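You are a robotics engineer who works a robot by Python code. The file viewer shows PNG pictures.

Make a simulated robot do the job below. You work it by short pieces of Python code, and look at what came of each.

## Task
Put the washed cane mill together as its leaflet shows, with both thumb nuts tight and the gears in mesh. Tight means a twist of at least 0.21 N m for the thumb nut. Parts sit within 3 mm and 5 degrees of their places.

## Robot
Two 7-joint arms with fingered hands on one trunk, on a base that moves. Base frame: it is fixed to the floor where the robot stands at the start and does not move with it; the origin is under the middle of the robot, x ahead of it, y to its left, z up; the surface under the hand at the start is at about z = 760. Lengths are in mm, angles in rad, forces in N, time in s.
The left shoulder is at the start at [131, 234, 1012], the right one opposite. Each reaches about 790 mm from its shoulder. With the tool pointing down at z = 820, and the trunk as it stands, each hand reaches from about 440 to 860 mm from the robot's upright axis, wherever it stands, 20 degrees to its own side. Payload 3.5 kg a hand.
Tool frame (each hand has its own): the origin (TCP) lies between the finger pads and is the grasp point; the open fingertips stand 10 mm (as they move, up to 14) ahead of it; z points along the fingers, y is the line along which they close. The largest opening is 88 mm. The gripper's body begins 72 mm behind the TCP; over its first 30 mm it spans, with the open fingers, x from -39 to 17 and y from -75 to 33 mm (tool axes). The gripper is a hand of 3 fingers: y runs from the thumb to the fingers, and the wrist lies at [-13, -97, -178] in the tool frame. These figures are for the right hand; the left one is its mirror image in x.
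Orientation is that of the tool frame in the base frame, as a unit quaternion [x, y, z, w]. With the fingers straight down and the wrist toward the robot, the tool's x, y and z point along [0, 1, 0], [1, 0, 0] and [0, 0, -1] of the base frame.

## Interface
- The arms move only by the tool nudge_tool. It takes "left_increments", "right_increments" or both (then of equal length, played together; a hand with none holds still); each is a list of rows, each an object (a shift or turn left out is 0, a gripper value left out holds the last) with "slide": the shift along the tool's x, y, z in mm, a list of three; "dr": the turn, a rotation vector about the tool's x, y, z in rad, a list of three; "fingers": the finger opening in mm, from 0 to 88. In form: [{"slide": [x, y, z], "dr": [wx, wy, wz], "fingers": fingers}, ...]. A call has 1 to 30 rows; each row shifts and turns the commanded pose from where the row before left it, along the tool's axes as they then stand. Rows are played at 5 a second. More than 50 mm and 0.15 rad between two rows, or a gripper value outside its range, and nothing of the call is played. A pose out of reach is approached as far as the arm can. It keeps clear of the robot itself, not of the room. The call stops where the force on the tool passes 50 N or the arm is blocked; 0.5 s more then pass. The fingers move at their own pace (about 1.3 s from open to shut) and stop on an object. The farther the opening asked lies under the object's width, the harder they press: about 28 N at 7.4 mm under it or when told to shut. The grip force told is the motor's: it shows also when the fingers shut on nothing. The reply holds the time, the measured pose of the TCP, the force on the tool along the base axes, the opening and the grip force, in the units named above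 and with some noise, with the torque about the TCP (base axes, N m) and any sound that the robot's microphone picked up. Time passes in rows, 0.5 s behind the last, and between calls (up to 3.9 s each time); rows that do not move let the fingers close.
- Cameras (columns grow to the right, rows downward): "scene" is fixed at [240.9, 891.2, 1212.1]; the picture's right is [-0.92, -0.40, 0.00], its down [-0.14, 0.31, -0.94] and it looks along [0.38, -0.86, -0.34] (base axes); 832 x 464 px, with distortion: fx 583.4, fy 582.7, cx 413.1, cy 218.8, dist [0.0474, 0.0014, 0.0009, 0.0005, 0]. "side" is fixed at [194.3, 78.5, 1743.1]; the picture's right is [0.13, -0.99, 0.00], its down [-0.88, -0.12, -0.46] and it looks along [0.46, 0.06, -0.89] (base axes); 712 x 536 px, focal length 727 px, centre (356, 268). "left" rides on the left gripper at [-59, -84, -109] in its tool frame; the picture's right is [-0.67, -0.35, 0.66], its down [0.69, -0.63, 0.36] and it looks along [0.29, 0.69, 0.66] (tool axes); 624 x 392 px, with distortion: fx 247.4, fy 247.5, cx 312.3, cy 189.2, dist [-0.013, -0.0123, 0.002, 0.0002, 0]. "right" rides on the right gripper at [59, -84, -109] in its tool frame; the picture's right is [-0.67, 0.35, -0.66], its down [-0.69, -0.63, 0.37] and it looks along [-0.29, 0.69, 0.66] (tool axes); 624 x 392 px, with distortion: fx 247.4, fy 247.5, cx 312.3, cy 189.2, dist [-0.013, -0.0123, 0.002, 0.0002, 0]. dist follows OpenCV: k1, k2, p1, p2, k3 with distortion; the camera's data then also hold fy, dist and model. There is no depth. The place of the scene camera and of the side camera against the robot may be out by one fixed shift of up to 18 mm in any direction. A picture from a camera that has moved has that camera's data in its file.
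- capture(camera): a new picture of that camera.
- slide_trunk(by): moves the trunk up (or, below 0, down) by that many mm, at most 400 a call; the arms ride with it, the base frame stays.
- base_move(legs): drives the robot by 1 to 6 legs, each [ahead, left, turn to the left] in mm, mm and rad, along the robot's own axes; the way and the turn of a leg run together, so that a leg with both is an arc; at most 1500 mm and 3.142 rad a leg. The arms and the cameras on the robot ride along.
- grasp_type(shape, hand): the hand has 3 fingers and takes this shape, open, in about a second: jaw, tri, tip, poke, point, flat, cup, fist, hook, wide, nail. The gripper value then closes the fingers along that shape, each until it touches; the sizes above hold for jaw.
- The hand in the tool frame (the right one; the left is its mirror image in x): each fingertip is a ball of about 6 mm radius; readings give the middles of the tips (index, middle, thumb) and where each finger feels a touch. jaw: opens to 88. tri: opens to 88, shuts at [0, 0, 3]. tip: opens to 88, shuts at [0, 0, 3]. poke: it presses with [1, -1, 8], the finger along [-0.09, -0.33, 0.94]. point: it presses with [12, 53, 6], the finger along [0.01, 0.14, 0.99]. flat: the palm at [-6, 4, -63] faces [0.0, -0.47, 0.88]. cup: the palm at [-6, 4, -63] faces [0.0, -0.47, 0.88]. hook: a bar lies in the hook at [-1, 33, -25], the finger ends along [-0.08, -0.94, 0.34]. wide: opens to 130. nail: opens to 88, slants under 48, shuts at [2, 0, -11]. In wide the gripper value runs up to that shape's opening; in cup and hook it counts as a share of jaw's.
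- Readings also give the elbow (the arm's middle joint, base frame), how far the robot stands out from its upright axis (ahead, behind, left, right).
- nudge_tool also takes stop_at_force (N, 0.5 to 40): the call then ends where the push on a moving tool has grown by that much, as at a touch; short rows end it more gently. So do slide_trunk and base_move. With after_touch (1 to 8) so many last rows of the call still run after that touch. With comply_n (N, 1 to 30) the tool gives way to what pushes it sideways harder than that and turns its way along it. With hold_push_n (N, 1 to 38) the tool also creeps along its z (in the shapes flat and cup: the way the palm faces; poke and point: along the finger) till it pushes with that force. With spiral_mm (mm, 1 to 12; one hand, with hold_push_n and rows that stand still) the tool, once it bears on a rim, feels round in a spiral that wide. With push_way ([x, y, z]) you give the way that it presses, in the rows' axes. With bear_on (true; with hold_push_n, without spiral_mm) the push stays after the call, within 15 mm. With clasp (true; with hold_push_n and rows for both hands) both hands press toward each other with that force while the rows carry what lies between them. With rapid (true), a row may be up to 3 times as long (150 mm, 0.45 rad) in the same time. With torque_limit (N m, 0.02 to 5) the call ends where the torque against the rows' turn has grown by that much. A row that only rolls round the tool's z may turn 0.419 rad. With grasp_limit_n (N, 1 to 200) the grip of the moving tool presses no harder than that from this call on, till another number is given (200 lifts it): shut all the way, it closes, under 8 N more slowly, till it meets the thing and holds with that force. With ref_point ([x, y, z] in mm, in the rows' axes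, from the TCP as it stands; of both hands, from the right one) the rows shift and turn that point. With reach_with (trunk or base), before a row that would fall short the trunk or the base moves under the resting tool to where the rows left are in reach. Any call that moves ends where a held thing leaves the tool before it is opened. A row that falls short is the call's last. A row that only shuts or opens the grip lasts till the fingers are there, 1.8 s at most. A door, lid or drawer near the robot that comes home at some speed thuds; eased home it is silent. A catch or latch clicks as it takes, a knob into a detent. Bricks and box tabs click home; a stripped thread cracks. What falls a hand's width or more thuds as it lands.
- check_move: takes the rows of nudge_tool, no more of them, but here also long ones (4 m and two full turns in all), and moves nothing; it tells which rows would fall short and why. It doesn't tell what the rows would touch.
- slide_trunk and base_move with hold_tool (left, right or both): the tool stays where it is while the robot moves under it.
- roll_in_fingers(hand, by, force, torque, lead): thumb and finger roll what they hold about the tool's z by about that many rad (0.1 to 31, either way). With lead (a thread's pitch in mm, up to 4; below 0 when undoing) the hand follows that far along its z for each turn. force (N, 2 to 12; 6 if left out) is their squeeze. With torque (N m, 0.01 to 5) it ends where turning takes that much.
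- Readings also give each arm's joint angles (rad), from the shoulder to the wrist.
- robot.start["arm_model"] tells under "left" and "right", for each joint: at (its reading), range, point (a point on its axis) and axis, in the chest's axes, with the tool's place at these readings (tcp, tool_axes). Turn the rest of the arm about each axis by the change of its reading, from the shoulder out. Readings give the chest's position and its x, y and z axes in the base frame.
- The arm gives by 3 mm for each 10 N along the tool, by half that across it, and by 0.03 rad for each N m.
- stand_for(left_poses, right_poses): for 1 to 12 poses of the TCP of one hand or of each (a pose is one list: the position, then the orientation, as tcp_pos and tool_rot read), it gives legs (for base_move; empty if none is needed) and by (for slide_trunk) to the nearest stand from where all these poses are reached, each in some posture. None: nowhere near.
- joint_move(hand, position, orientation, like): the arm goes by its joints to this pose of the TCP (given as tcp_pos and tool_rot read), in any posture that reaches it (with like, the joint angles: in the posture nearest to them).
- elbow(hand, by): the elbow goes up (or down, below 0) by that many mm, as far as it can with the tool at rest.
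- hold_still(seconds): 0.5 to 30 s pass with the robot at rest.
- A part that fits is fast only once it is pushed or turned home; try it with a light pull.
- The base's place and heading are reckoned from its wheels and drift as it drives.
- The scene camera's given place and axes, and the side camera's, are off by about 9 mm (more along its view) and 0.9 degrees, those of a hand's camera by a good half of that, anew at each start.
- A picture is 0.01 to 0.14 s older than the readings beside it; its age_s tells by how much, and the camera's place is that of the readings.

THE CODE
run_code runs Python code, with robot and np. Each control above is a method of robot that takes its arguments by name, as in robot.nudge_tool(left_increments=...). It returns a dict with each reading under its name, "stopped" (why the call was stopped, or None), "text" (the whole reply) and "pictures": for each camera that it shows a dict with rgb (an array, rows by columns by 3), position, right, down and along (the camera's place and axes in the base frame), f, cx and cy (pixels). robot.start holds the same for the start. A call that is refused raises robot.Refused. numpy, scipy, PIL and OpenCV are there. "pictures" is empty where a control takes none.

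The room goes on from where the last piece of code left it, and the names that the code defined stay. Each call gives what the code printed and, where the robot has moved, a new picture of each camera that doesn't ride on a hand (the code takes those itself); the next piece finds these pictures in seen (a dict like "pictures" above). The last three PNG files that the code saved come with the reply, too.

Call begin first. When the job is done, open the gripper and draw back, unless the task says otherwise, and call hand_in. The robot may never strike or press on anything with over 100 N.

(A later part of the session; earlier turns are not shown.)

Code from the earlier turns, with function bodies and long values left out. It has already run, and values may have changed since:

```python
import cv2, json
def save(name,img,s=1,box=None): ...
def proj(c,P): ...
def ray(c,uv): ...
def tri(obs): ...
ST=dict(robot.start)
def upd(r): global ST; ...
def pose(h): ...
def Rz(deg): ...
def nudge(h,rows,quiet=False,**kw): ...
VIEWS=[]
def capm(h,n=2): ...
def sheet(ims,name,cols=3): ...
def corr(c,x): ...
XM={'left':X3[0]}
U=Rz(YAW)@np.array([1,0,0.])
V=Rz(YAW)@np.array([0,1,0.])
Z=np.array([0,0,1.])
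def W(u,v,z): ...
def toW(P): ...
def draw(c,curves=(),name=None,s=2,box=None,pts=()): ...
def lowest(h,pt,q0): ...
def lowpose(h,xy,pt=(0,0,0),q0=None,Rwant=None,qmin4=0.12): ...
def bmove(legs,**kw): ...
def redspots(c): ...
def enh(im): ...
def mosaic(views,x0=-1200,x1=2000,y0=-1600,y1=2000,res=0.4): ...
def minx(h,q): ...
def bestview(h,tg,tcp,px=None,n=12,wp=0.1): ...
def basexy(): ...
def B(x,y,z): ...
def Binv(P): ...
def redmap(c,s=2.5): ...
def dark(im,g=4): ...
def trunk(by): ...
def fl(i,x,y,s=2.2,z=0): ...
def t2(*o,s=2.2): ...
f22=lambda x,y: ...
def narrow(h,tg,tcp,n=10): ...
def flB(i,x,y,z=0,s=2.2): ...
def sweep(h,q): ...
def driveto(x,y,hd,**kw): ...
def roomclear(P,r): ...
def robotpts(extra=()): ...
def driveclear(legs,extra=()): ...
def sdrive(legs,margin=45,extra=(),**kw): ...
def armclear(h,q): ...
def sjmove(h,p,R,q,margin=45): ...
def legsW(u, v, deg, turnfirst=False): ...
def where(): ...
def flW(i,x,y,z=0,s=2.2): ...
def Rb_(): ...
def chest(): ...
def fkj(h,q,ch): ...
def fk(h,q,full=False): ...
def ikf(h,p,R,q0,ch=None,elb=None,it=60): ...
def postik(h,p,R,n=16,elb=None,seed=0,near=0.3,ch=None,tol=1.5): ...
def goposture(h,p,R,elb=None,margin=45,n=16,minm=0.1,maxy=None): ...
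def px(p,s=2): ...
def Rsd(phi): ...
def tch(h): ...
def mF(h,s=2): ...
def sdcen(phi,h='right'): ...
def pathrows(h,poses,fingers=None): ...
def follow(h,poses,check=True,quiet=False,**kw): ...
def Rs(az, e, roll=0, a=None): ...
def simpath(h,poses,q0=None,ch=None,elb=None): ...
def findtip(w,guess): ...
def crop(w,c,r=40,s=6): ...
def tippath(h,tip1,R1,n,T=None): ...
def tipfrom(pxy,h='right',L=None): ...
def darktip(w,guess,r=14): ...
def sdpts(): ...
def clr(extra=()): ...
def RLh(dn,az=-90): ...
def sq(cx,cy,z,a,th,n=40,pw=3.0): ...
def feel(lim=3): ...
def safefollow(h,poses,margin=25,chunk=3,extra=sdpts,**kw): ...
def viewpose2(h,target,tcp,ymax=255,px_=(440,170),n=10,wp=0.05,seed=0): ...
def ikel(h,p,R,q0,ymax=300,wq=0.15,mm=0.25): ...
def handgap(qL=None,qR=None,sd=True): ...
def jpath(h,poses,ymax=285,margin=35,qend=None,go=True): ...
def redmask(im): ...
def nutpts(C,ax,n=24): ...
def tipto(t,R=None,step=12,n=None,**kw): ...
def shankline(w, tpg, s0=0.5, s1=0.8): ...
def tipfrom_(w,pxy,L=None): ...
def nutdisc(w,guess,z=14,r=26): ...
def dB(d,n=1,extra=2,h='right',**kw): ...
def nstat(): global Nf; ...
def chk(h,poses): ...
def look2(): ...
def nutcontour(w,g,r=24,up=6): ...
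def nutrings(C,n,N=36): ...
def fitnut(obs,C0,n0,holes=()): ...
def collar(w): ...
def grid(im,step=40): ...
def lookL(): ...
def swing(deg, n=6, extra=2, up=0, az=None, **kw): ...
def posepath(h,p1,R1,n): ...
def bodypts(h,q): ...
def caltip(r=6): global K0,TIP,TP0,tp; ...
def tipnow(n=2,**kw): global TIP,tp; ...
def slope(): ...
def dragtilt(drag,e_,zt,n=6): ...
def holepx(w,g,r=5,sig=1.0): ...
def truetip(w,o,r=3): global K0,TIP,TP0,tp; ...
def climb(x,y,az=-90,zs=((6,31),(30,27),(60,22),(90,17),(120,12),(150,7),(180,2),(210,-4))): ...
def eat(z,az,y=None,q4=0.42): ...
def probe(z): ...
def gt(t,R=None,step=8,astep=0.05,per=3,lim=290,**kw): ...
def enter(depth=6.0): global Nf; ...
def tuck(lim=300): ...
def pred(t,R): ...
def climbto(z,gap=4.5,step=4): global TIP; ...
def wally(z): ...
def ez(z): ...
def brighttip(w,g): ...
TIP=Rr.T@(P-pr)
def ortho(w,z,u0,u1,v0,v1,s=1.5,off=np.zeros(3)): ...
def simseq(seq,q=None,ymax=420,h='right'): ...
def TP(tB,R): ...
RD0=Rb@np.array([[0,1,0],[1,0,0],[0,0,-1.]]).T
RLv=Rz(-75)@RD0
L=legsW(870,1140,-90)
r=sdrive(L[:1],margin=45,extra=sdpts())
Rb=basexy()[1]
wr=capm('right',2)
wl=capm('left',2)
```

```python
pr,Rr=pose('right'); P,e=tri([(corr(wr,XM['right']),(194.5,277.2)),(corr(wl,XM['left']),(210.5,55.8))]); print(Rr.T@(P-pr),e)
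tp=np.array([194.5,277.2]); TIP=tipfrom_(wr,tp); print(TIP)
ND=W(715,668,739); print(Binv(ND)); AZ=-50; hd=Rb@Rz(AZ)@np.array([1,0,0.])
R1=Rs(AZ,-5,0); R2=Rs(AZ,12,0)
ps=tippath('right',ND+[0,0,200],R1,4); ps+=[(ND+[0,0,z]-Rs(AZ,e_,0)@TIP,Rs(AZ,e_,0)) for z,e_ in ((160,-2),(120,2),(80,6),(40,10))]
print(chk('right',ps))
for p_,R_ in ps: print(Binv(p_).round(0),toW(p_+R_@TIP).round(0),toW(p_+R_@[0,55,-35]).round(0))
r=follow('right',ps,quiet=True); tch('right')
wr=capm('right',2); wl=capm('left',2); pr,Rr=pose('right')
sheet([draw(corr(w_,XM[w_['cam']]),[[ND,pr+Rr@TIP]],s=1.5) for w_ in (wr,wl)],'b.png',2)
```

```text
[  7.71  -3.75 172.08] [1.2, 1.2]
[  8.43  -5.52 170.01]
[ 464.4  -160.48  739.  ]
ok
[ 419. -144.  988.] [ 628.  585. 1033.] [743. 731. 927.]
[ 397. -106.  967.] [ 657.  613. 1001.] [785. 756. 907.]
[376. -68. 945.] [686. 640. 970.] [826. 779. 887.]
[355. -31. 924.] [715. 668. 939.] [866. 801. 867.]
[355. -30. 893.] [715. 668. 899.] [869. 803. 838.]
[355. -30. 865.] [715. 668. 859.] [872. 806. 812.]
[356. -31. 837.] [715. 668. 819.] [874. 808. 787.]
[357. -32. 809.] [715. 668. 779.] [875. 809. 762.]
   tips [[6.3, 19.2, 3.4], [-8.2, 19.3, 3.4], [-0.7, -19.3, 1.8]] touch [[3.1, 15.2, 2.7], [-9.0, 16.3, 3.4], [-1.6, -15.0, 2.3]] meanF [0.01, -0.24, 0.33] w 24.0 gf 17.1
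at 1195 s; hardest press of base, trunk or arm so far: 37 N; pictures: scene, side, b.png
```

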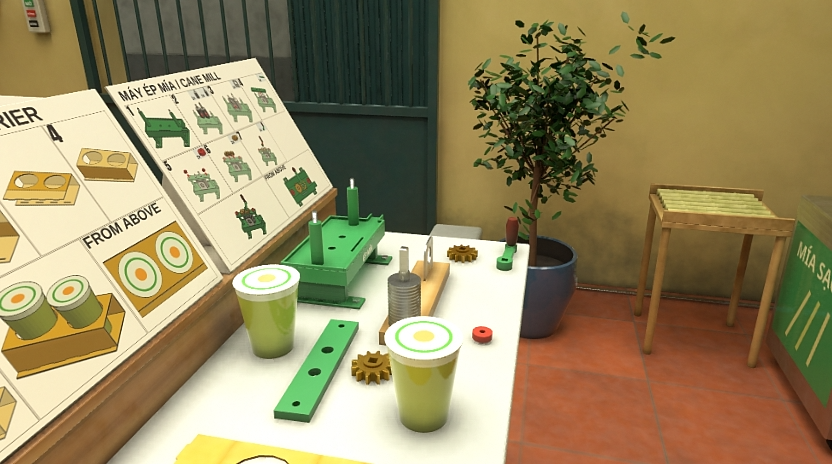

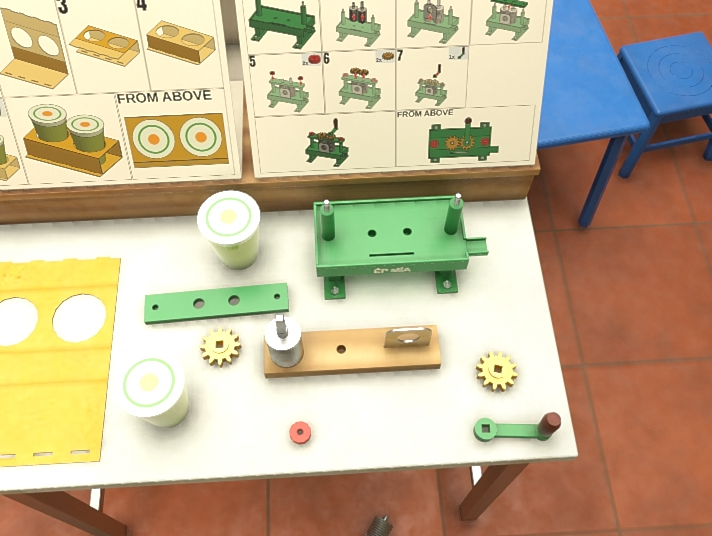

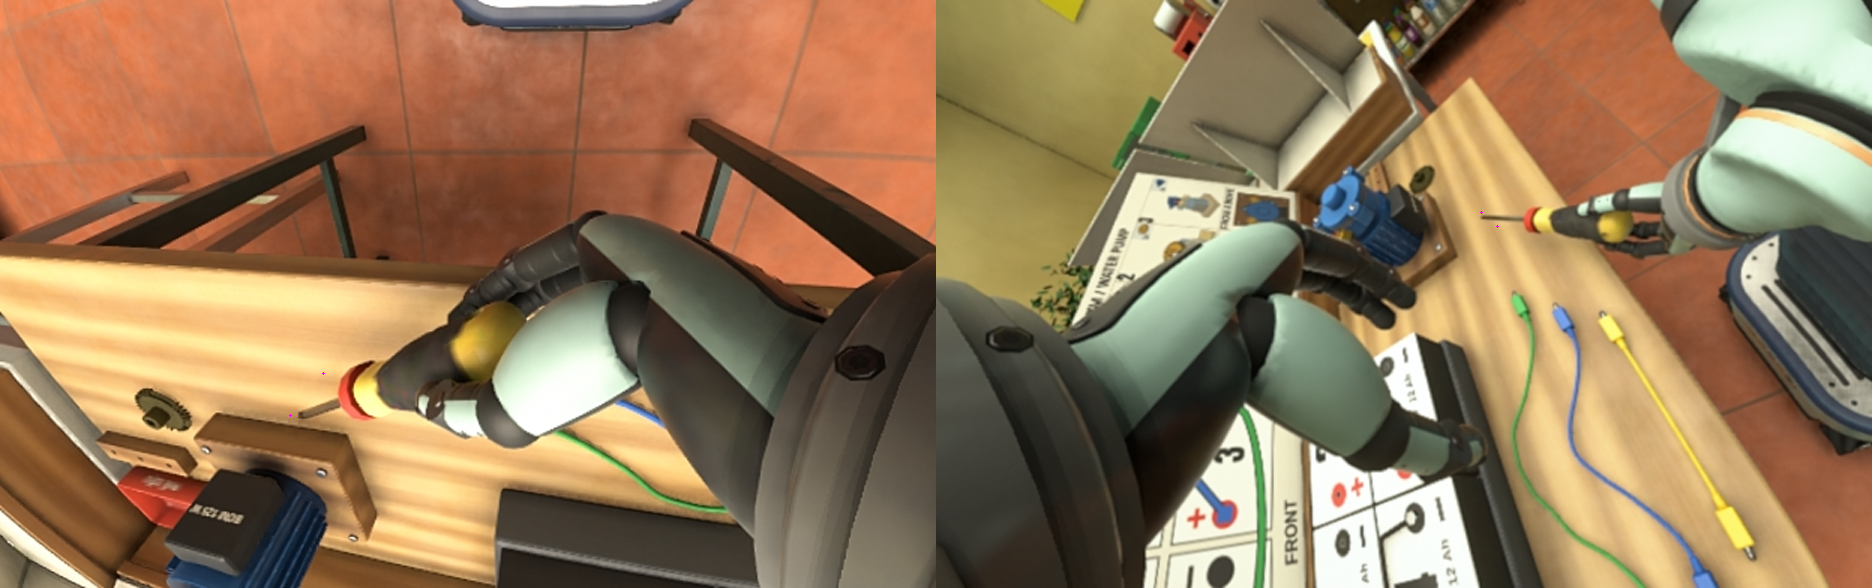

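```python
ims_=[];lims=[]
tp=np.array([198.3,277.0]); TIP=tipfrom_(wr,tp); print(TIP)
def lk():
    w=capm('right',2); ims_.append(crop(w,tp+[15,-5],45,5)); wl=capm('left',2); p,R=pose('right'); lims.append(crop(wl,proj(corr(wl,XM['left']),p+R@TIP*0.85)[0],30,7)); print('   ',toW(p+R@TIP).round(1),round(slope()),ST['right_ft_force'],[f[1] for f in ST['right_fingertips']],ST['right_finger_force'],Binv(ST['right_elbow']).round(0)); return w,wl
r=follow('right',tippath('right',ND+[0,0,4],Rs(AZ,14,0),6),quiet=True,stop_at_force=2.5); print(r and r['stopped']); lk()
if r and not r['stopped']:
    r=follow('right',tippath('right',ND+[0,0,3.5],Rs(AZ,30,0),8),quiet=True,stop_at_force=3); print(r and r['stopped']); lk()
sheet(ims_+lims,'c.png',len(ims_))
```

```text
[  4.05  -2.82 170.27]
None
    [716.1 670.6 744.7] 14 [-0.8, 0.1, -0.5] [19.2, 19.3, -19.4] 17.3 [ 190. -131. 1095.]
None
    [714.4 667.9 743.2] 30 [0.2, 0.6, -1.2] [19.2, 19.3, -19.4] 16.9 [ 231. -223. 1109.]
at 1199 s; hardest press of base, trunk or arm so far: 37 N; pictures: scene, side, c.png
```

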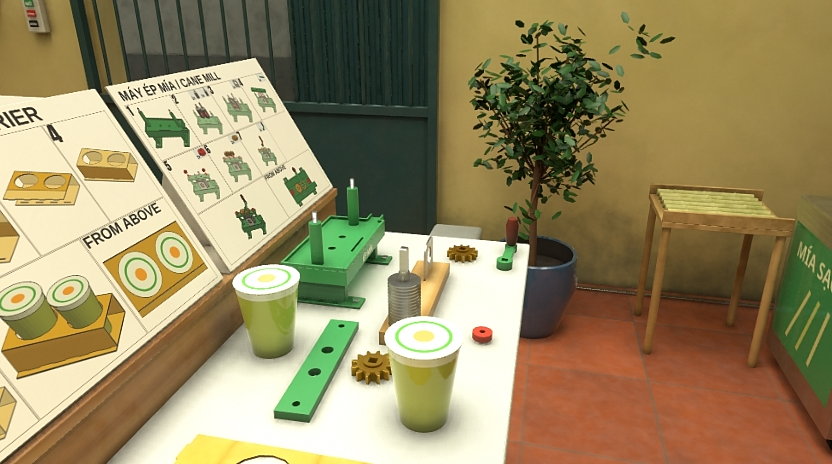

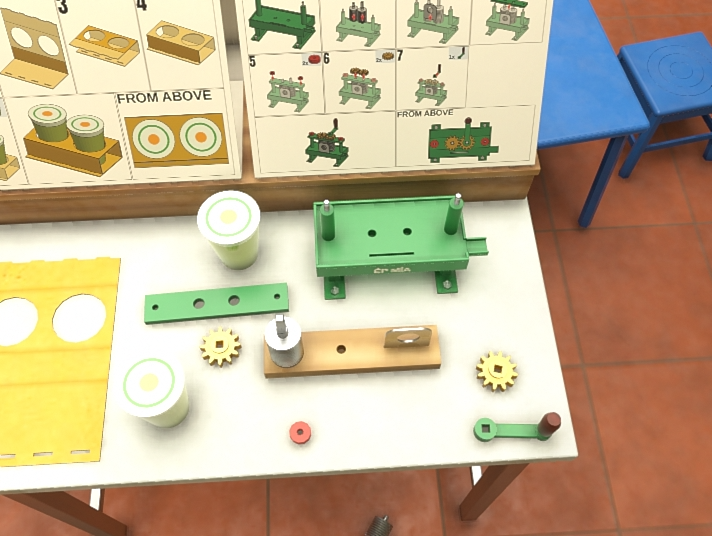

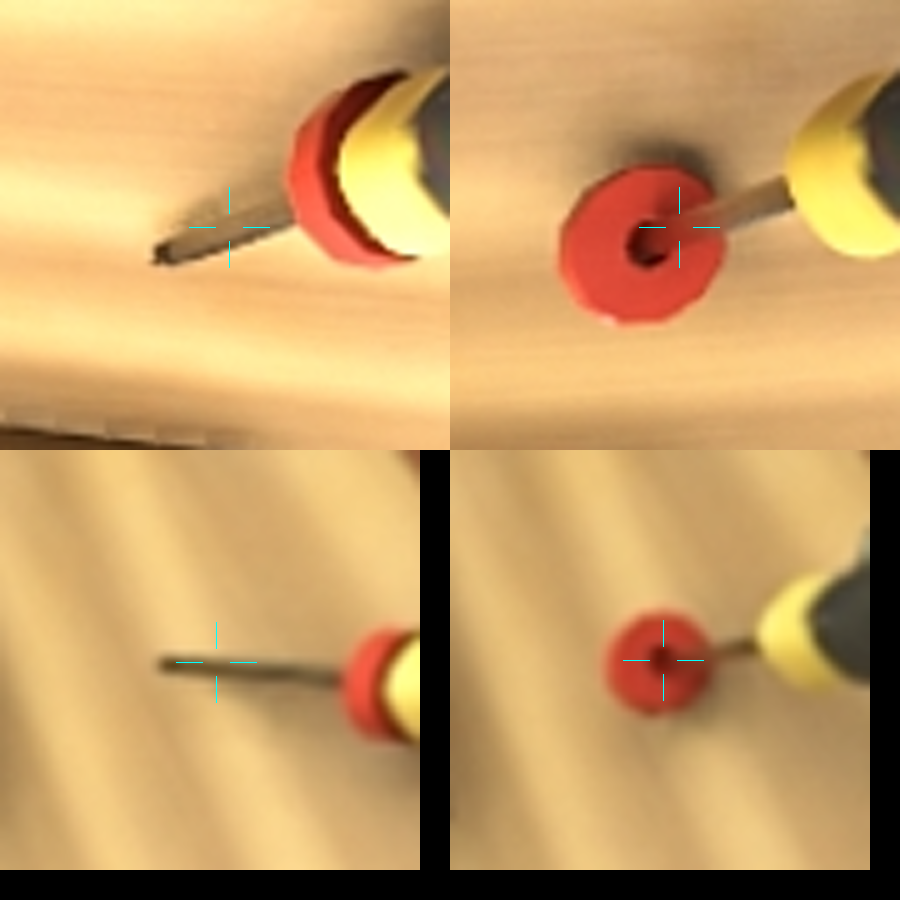

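```python
ims_=[];lims=[]
r=follow('right',tippath('right',ND+[0,0,4.5],Rs(-58,46,0),6),quiet=True,stop_at_force=3); print(r and r['stopped'])
if r and not r['stopped']:
    r=follow('right',tippath('right',ND+[0,0,6],Rs(-72,62,0),6),quiet=True,stop_at_force=3); print(r and r['stopped']); lk()
if r and not r['stopped']:
    p,R=pose('right'); a=R@TIP/np.linalg.norm(TIP); t=p+R@TIP
    r=follow('right',tippath('right',t-a*15,R,5)+[(p-a*15+[0,0,25],R)],quiet=True); lk()
sheet(ims_+lims,'c.png',len(ims_))
```

```text
None
None
    [715.8 666.5 742.9] 62 [0.7, 1.0, 0.4] [18.8, 19.3, -19.4] 17.2 [ 257. -299. 1144.]
    [720.7 671.7 781.3] 62 [0.6, -0.1, -0.8] [18.8, 19.3, -19.4] 16.6 [ 268. -303. 1159.]
at 1206 s; hardest press of base, trunk or arm so far: 37 N; pictures: scene, side, c.png
```

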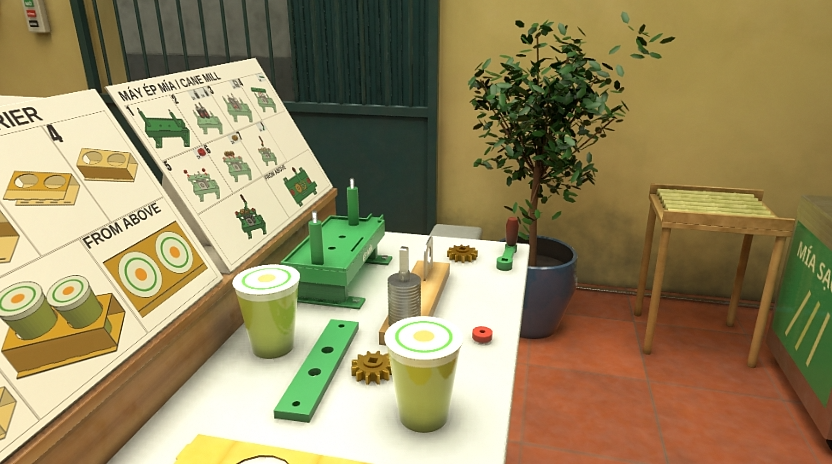

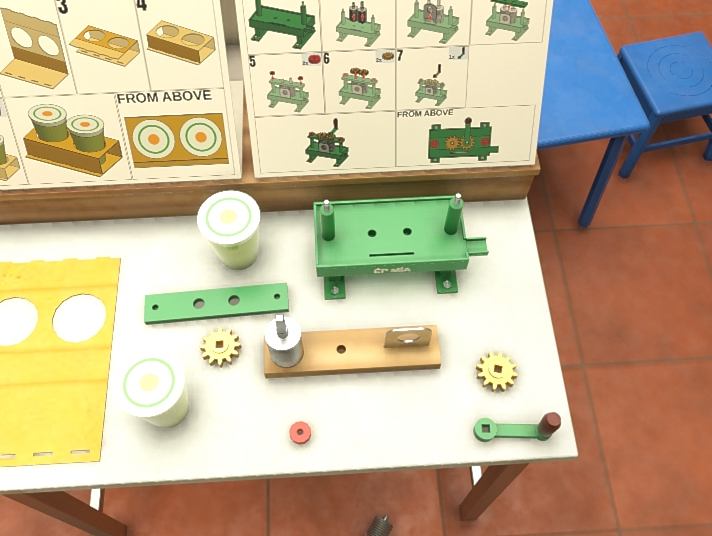

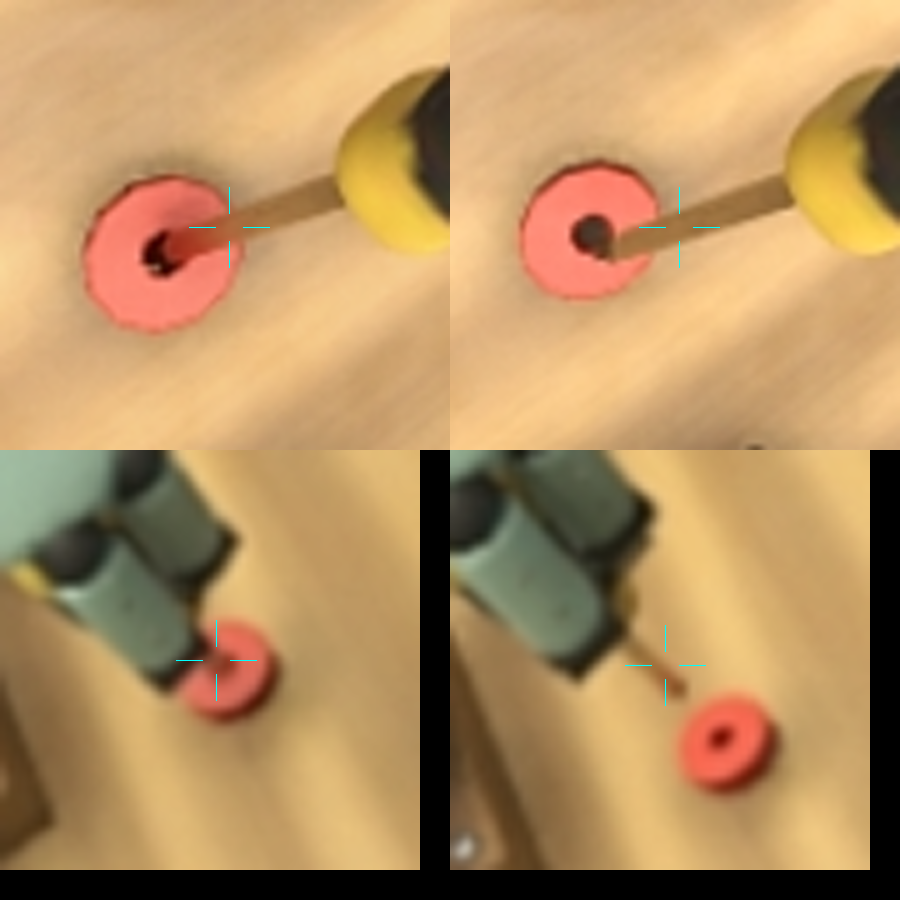

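```python
tp=np.array([199.5,276.0]); TIP=tipfrom_(capm('right',1),tp); print(TIP)
SDT=W(421,681,739); SDD=(W(628,686,0)-W(421,681,0)); SDD/=np.linalg.norm(SDD)
def Rsd2(phi,roll=0):
    f=np.radians(phi); right=-SDD; dn=-Z
    z=np.cos(f)*right+np.sin(f)*dn; x=-np.sin(f)*right+np.cos(f)*dn; return np.c_[x,np.cross(z,x),z]@Rz(roll)
p,R=pose('right'); t=p+R@TIP
seq=[(W(640,700,800),Rs(-105,78,0)),(W(540,700,800),Rs(-145,88,0)),(SDT+[0,0,25],Rsd2(88))]
q_=jpath('right',[(t_-R_@TIP,R_) for t_,R_ in seq],ymax=400,margin=25); tch('right')
wr=capm('right',2); wl=capm('left',3); pr,Rr=pose('right')
sheet([draw(corr(wr,XM['right']),[[SDT,pr+Rr@TIP]],s=1.5),crop(wl,proj(corr(wl,XM['left']),pr+Rr@[0,0,10])[0],42,7)],'b.png',2)
```

```text
[  2.44  -0.27 170.33]
  wp 0 [ 0.52  0.67 -0.5   1.63  1.63 -1.68 -0.21] 0.0 [ 186. -400. 1131.] 64 benchitems gap 219
  wp 1 [ 0.15  0.57  0.08  1.76  1.36 -1.63 -0.02] 0.0 [  88. -400. 1080.] 62 benchitems gap 356
  wp 2 [ 0.1   0.53  0.25  1.59  0.97 -1.37  0.18] 0.0 [  73. -395. 1073.] 37 leaflets gap 356
right t 1210.6 B [ 446. -452.  934.] elbow [  69. -401. 1074.] q [0.087, 0.557, 0.225, 1.602, 0.99, -1.36, 0.209] w 23.4 gf 15.9
   tips [[5.8, 17.4, 2.4], [-8.2, 19.3, 3.4], [1.1, -17.9, 1.7]] touch [[4.5, 15.8, 3.5], [-8.9, 16.7, 3.6], [-0.3, -15.1, 1.9]] meanF [0.01, -0.24, 0.33] w 23.4 gf 15.9
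at 1211 s; hardest press of base, trunk or arm so far: 37 N; pictures: scene, side, b.png
```

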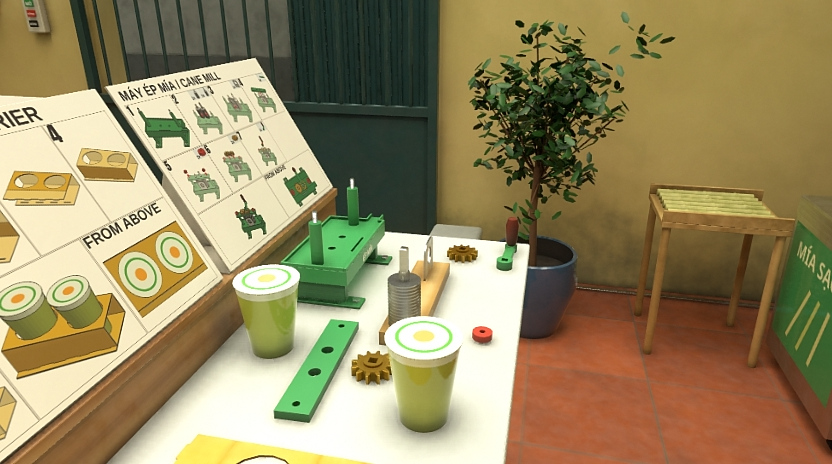

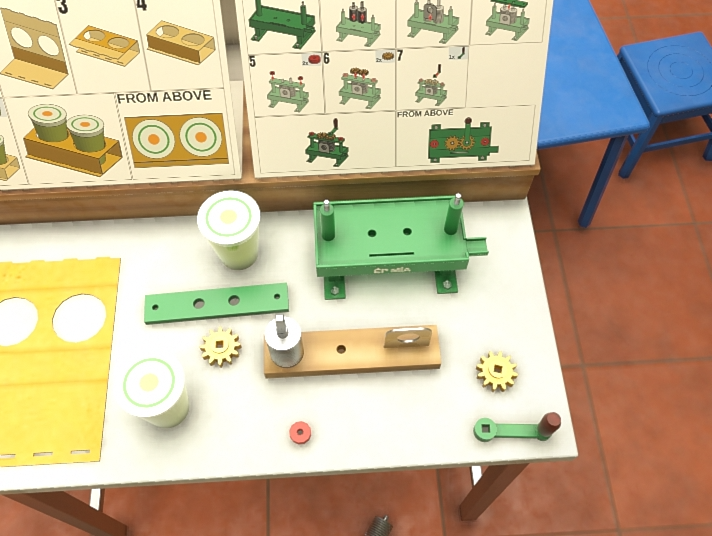

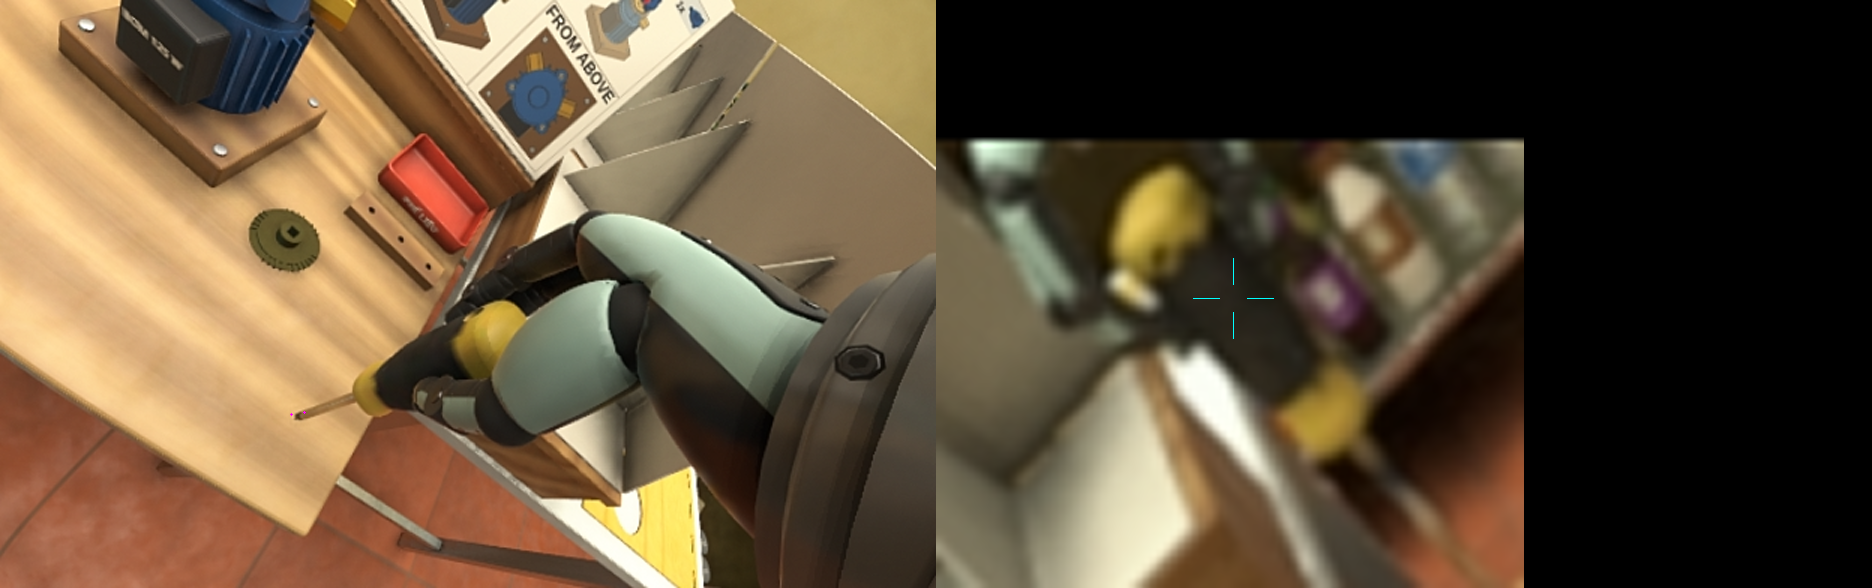

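```python
def holeaz(w,pxl,pr,Rr,r=14.5,x0=-1.5):
    c=corr(w,XM[w['cam']]); d=Rr.T@ray(c,pxl); d=np.ravel(d); o=Rr.T@(np.array(c['position'])-pr)-[x0,0,0]
    a=d[0]**2+d[1]**2; b=2*(o[0]*d[0]+o[1]*d[1]); cc=o[0]**2+o[1]**2-r*r; D=b*b-4*a*cc
    t=(-b-np.sqrt(max(D,0)))/(2*a); P=o+t*d; return P.round(1),round(np.degrees(np.arctan2(P[1],P[0])))
c0=proj(corr(wl,XM['left']),pr+Rr@[0,0,10])[0]
print(holeaz(wl,c0+[-10,-6.6],pr,Rr))
cl=corr(wl,XM['left'])
circ_=[np.array([pr+Rr@[-1.5+14.5*np.cos(a),14.5*np.sin(a),z] for a in np.linspace(0,6.3,40)]) for z in (-10,25)]
draw(cl,circ_+[[pr+Rr@[13,0,-12]]],'a.png',s=10,box=(int(c0[0])-40,0,int(c0[0])+40,60))
print(len(VIEWS),[(i,VIEWS[i]['cam']) for i in range(len(VIEWS)-20,len(VIEWS))])
```

```text
(array([ 13.6,   5.1, -20.4]), 21)
466 [(446, 'right'), (447, 'right'), (448, 'left'), (449, 'right'), (450, 'left'), (451, 'right'), (452, 'left'), (453, 'right'), (454, 'left'), (455, 'right'), (456, 'left'), (457, 'right'), (458, 'left'), (459, 'right'), (460, 'left'), (461, 'right'), (462, 'left'), (463, 'right'), (464, 'right'), (465, 'left')]
at 1211 s; hardest press of base, trunk or arm so far: 37 N; pictures: a.png
```

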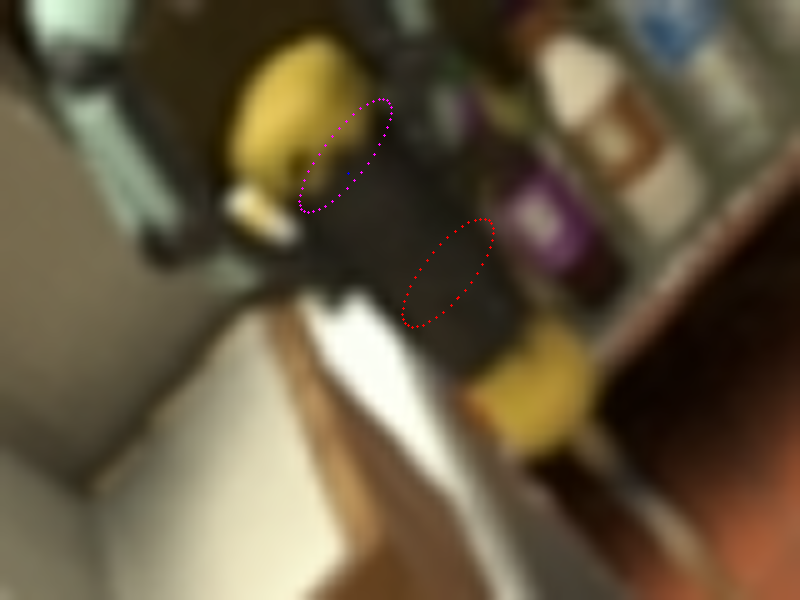

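```python
tp=np.array([198.3,278.0]); TIP=tipfrom_(wr,tp); print(TIP)
ps=tippath('right',SDT+[0,0,4],Rsd2(80,-8),3)+[(SDT+[0,0,3]-Rsd2(f,-8)@TIP,Rsd2(f,-8)) for f in (73,66,59,52,45,38,32)]
Rf=Rsd2(32,-8); pend=[SDT+SDD*170*np.cos(np.radians(f))+Z*(3+170*np.sin(np.radians(f))) for f in (26,20,14,9,4.8)]
print(chk('right',ps+[(p_,Rf) for p_ in pend]))
r=follow('right',ps,quiet=True,stop_at_force=4); print(r and r['stopped']); tch('right'); print(Binv(ST['right_elbow']))
wr=capm('right',2); wl=capm('left',3); pr,Rr=pose('right')
sheet([draw(corr(wr,XM['right']),[[SDT,pr+Rr@TIP]],s=1.5),draw(corr(wl,XM['left']),[[SDT,pr+Rr@TIP]],s=1.5)],'b.png',2)
```

```text
[  3.75  -5.07 170.22]
ok
stopped in row 5 (right hand): the force on the tool changed by as much as was asked; the commanded pose now lies on the row's line, as far along as the tool got
   tips [[5.8, 17.4, 2.4], [-8.2, 19.3, 3.4], [1.1, -17.9, 1.7]] touch [[4.4, 15.9, 3.6], [-8.6, 16.3, 2.5], [-0.3, -14.7, 1.8]] meanF [0.01, -0.24, 0.33] w 23.4 gf 16.6
[  69.35 -364.01 1054.5 ]
at 1214 s; hardest press of base, trunk or arm so far: 37 N; pictures: scene, side, b.png
```

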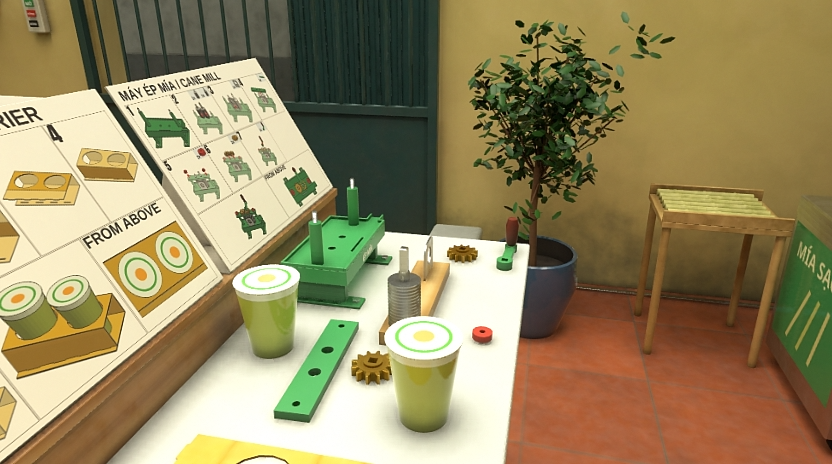

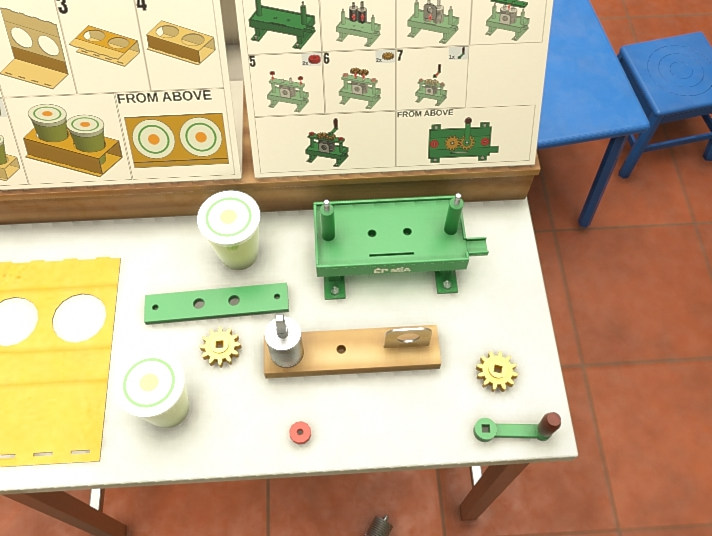

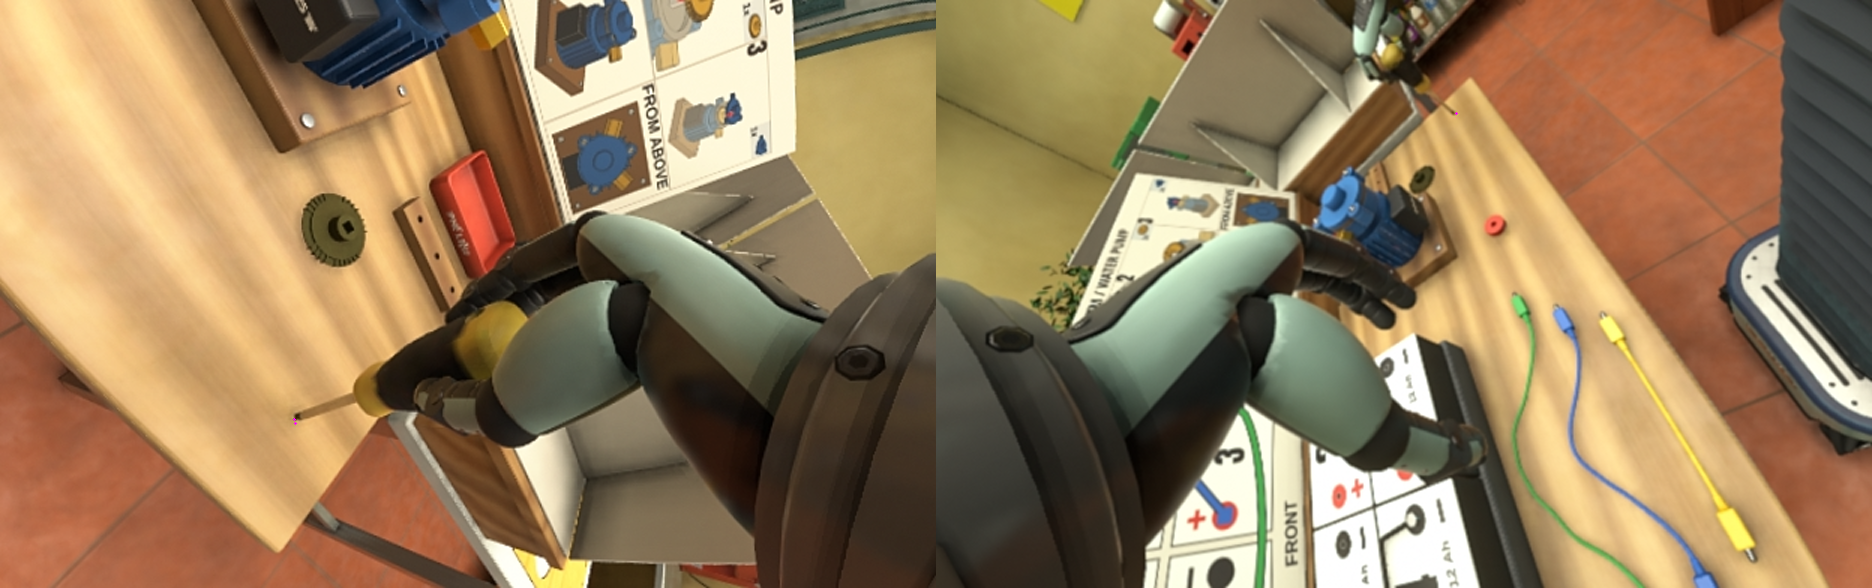

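```python
print(toW(pr+Rr@TIP),slope(),ST['right_ft_force']); TIP=TIP*(173.5/np.linalg.norm(TIP))
ps=[(SDT+[0,0,3.5]-Rsd2(f,-8)@TIP,Rsd2(f,-8)) for f in (66,59,52,45,38,32)]
r=follow('right',ps,quiet=True,stop_at_force=4); print(r and r['stopped']); tch('right'); print(Binv(ST['right_elbow']))
pend=[SDT+SDD*173*np.cos(np.radians(f))+Z*(3+173*np.sin(np.radians(f))) for f in (27,22,17,12)]
if r and not r['stopped']:
    r=follow('right',[(p_,Rf) for p_ in pend],quiet=True,stop_at_force=4); print(r and r['stopped']); tch('right'); print(Binv(ST['right_elbow']))
wr=capm('right',2); wl=capm('left',3); pr,Rr=pose('right'); print(toW(pr))
sheet([draw(corr(wr,XM['right']),[[SDT,pr+Rr@TIP]],s=1.5),crop(wl,proj(corr(wl,XM['left']),pr)[0],73,4)],'b.png',2)
```

```text
[424.24 680.68 740.7 ] 69.93512302064286 [0.9, 0.3, 1.1]
None
   tips [[5.8, 17.4, 2.4], [-8.2, 19.3, 3.4], [0.1, -18.8, 2.4]] touch [[4.9, 15.3, 3.1], [-8.8, 15.7, 2.7], [-1.4, -15.3, 2.0]] meanF [0.01, -0.24, 0.33] w 23.8 gf 17.0
[  98.72 -277.66 1036.1 ]
None
   tips [[4.1, 17.8, 4.5], [-8.2, 19.3, 3.4], [0.1, -18.8, 2.4]] touch [[4.1, 15.8, 3.0], [-9.0, 16.0, 3.9], [-1.0, -15.1, 1.9]] meanF [0.01, -0.24, 0.33] w 23.4 gf 17.0
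[ 119.87 -251.05 1042.1 ]
[587.85 683.98 777.7 ]
at 1223 s; hardest press of base, trunk or arm so far: 37 N; pictures: scene, side, b.png
```

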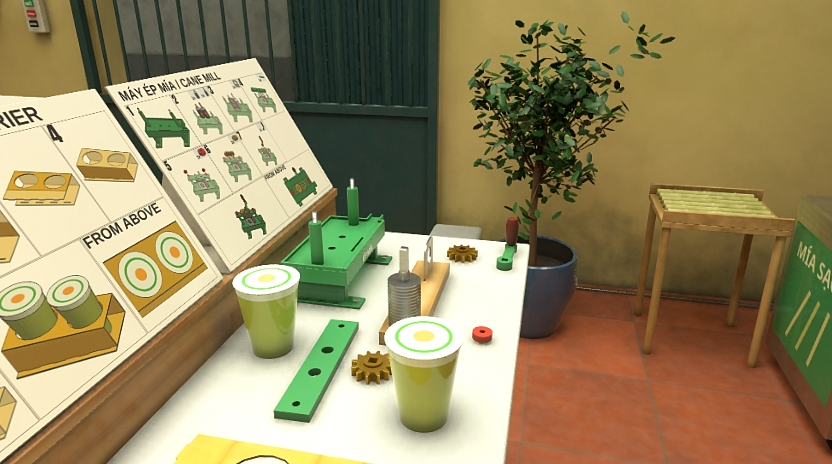

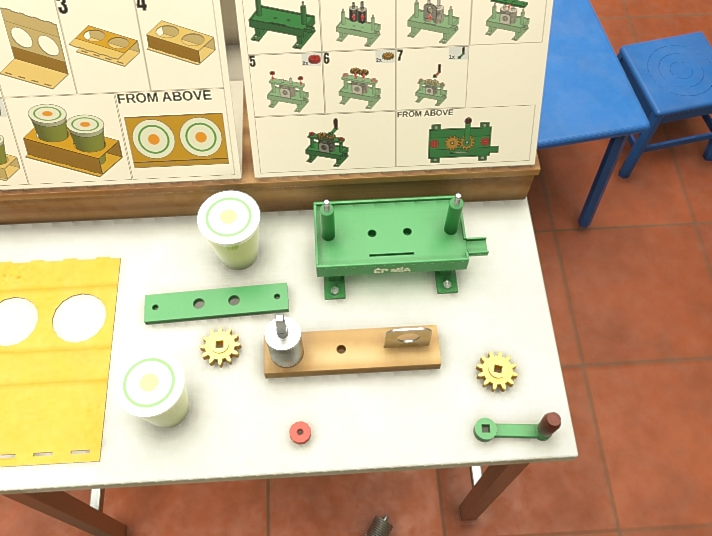

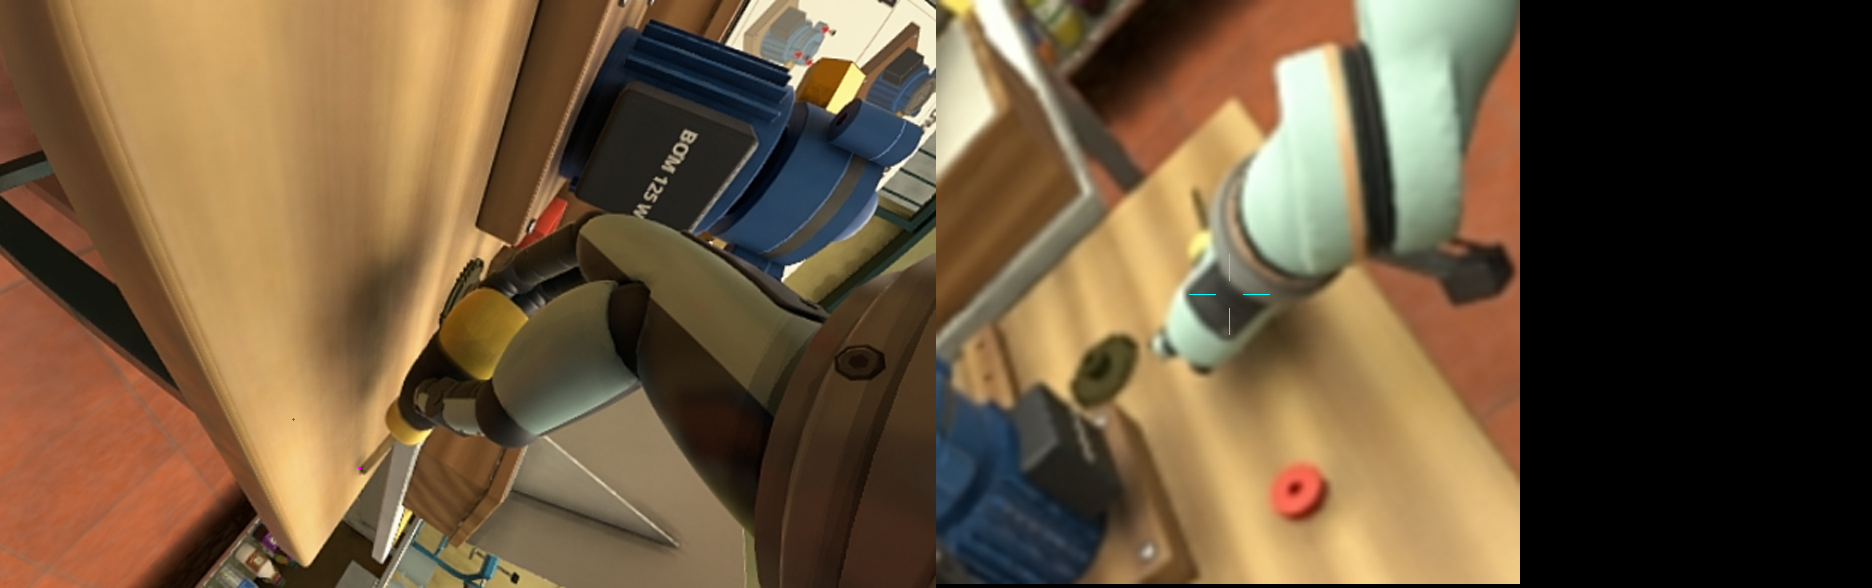

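```python
Rf=Rsd2(37,-8); print('cam z',(Rf@np.array([59,-84,-109]))[2],[round((Rf@np.array(t_))[2],1) for t_ in ST['right_fingertips']])
pend=[SDT+SDD*173*np.cos(np.radians(f))+Z*(3+173*np.sin(np.radians(f))) for f in (9.5,7.5,6,5,4.2,3.6,3.0)]
r=follow('right',[(p_,Rf) for p_ in pend],quiet=True,stop_at_force=2.5); print(r and r['stopped']); nudge('right',[{},{}],quiet=True); tch('right'); pr,Rr=pose('right'); print(toW(pr))
if toW(pr)[2]<758:
    nudge('right',[{'fingers':27},{},{'fingers':34},{},{'fingers':46},{}],quiet=True); tch('right')
    pr,Rr=pose('right'); follow('right',[(pr+[0,0,15],Rr),(pr+[0,0,45],Rr),(pr+[0,0,90]+SDD*10,Rsd2(65)),(pr+[0,0,130]+SDD*10,Rsd2(88))],quiet=True)
wr=capm('right',2); wl=capm('left',3)
sheet([ortho(w_,754,380,800,560,800,2.2,off=o_) for w_,o_ in ((wr,19*U-17*V),(wl,19*U-17*V),(VIEWS[128],0),(VIEWS[124],0))],'a.png',2); save('b.png',wr['rgb'],2)
```

```text
cam z 28.273386877446764 [np.float64(-7.9), np.float64(2.3), np.float64(0.6)]
stopped in row 7 (right hand): the force on the tool changed by as much as was asked; the commanded pose now lies on the row's line, as far along as the tool got
   tips [[4.8, 17.7, 2.7], [-8.2, 19.3, 3.4], [-1.2, -18.8, 1.9]] touch [[4.2, 16.1, 3.4], [-8.5, 16.6, 3.2], [-1.9, -15.0, 1.9]] meanF [-0.26, 0.29, -0.16] w 25.4 gf 11.5
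[597.15 687.57 754.6 ]
   tips [[4.9, 30.7, 4.6], [-8.5, 28.4, 2.6], [-0.7, -29.9, 2.1]] touch [[7.5, 33.6, 10.2], None, None] meanF [-0.27, 0.28, 1.53] w 46.7 gf 0.0
at 1230 s; hardest press of base, trunk or arm so far: 37 N; pictures: scene, side, a.png, b.png
```

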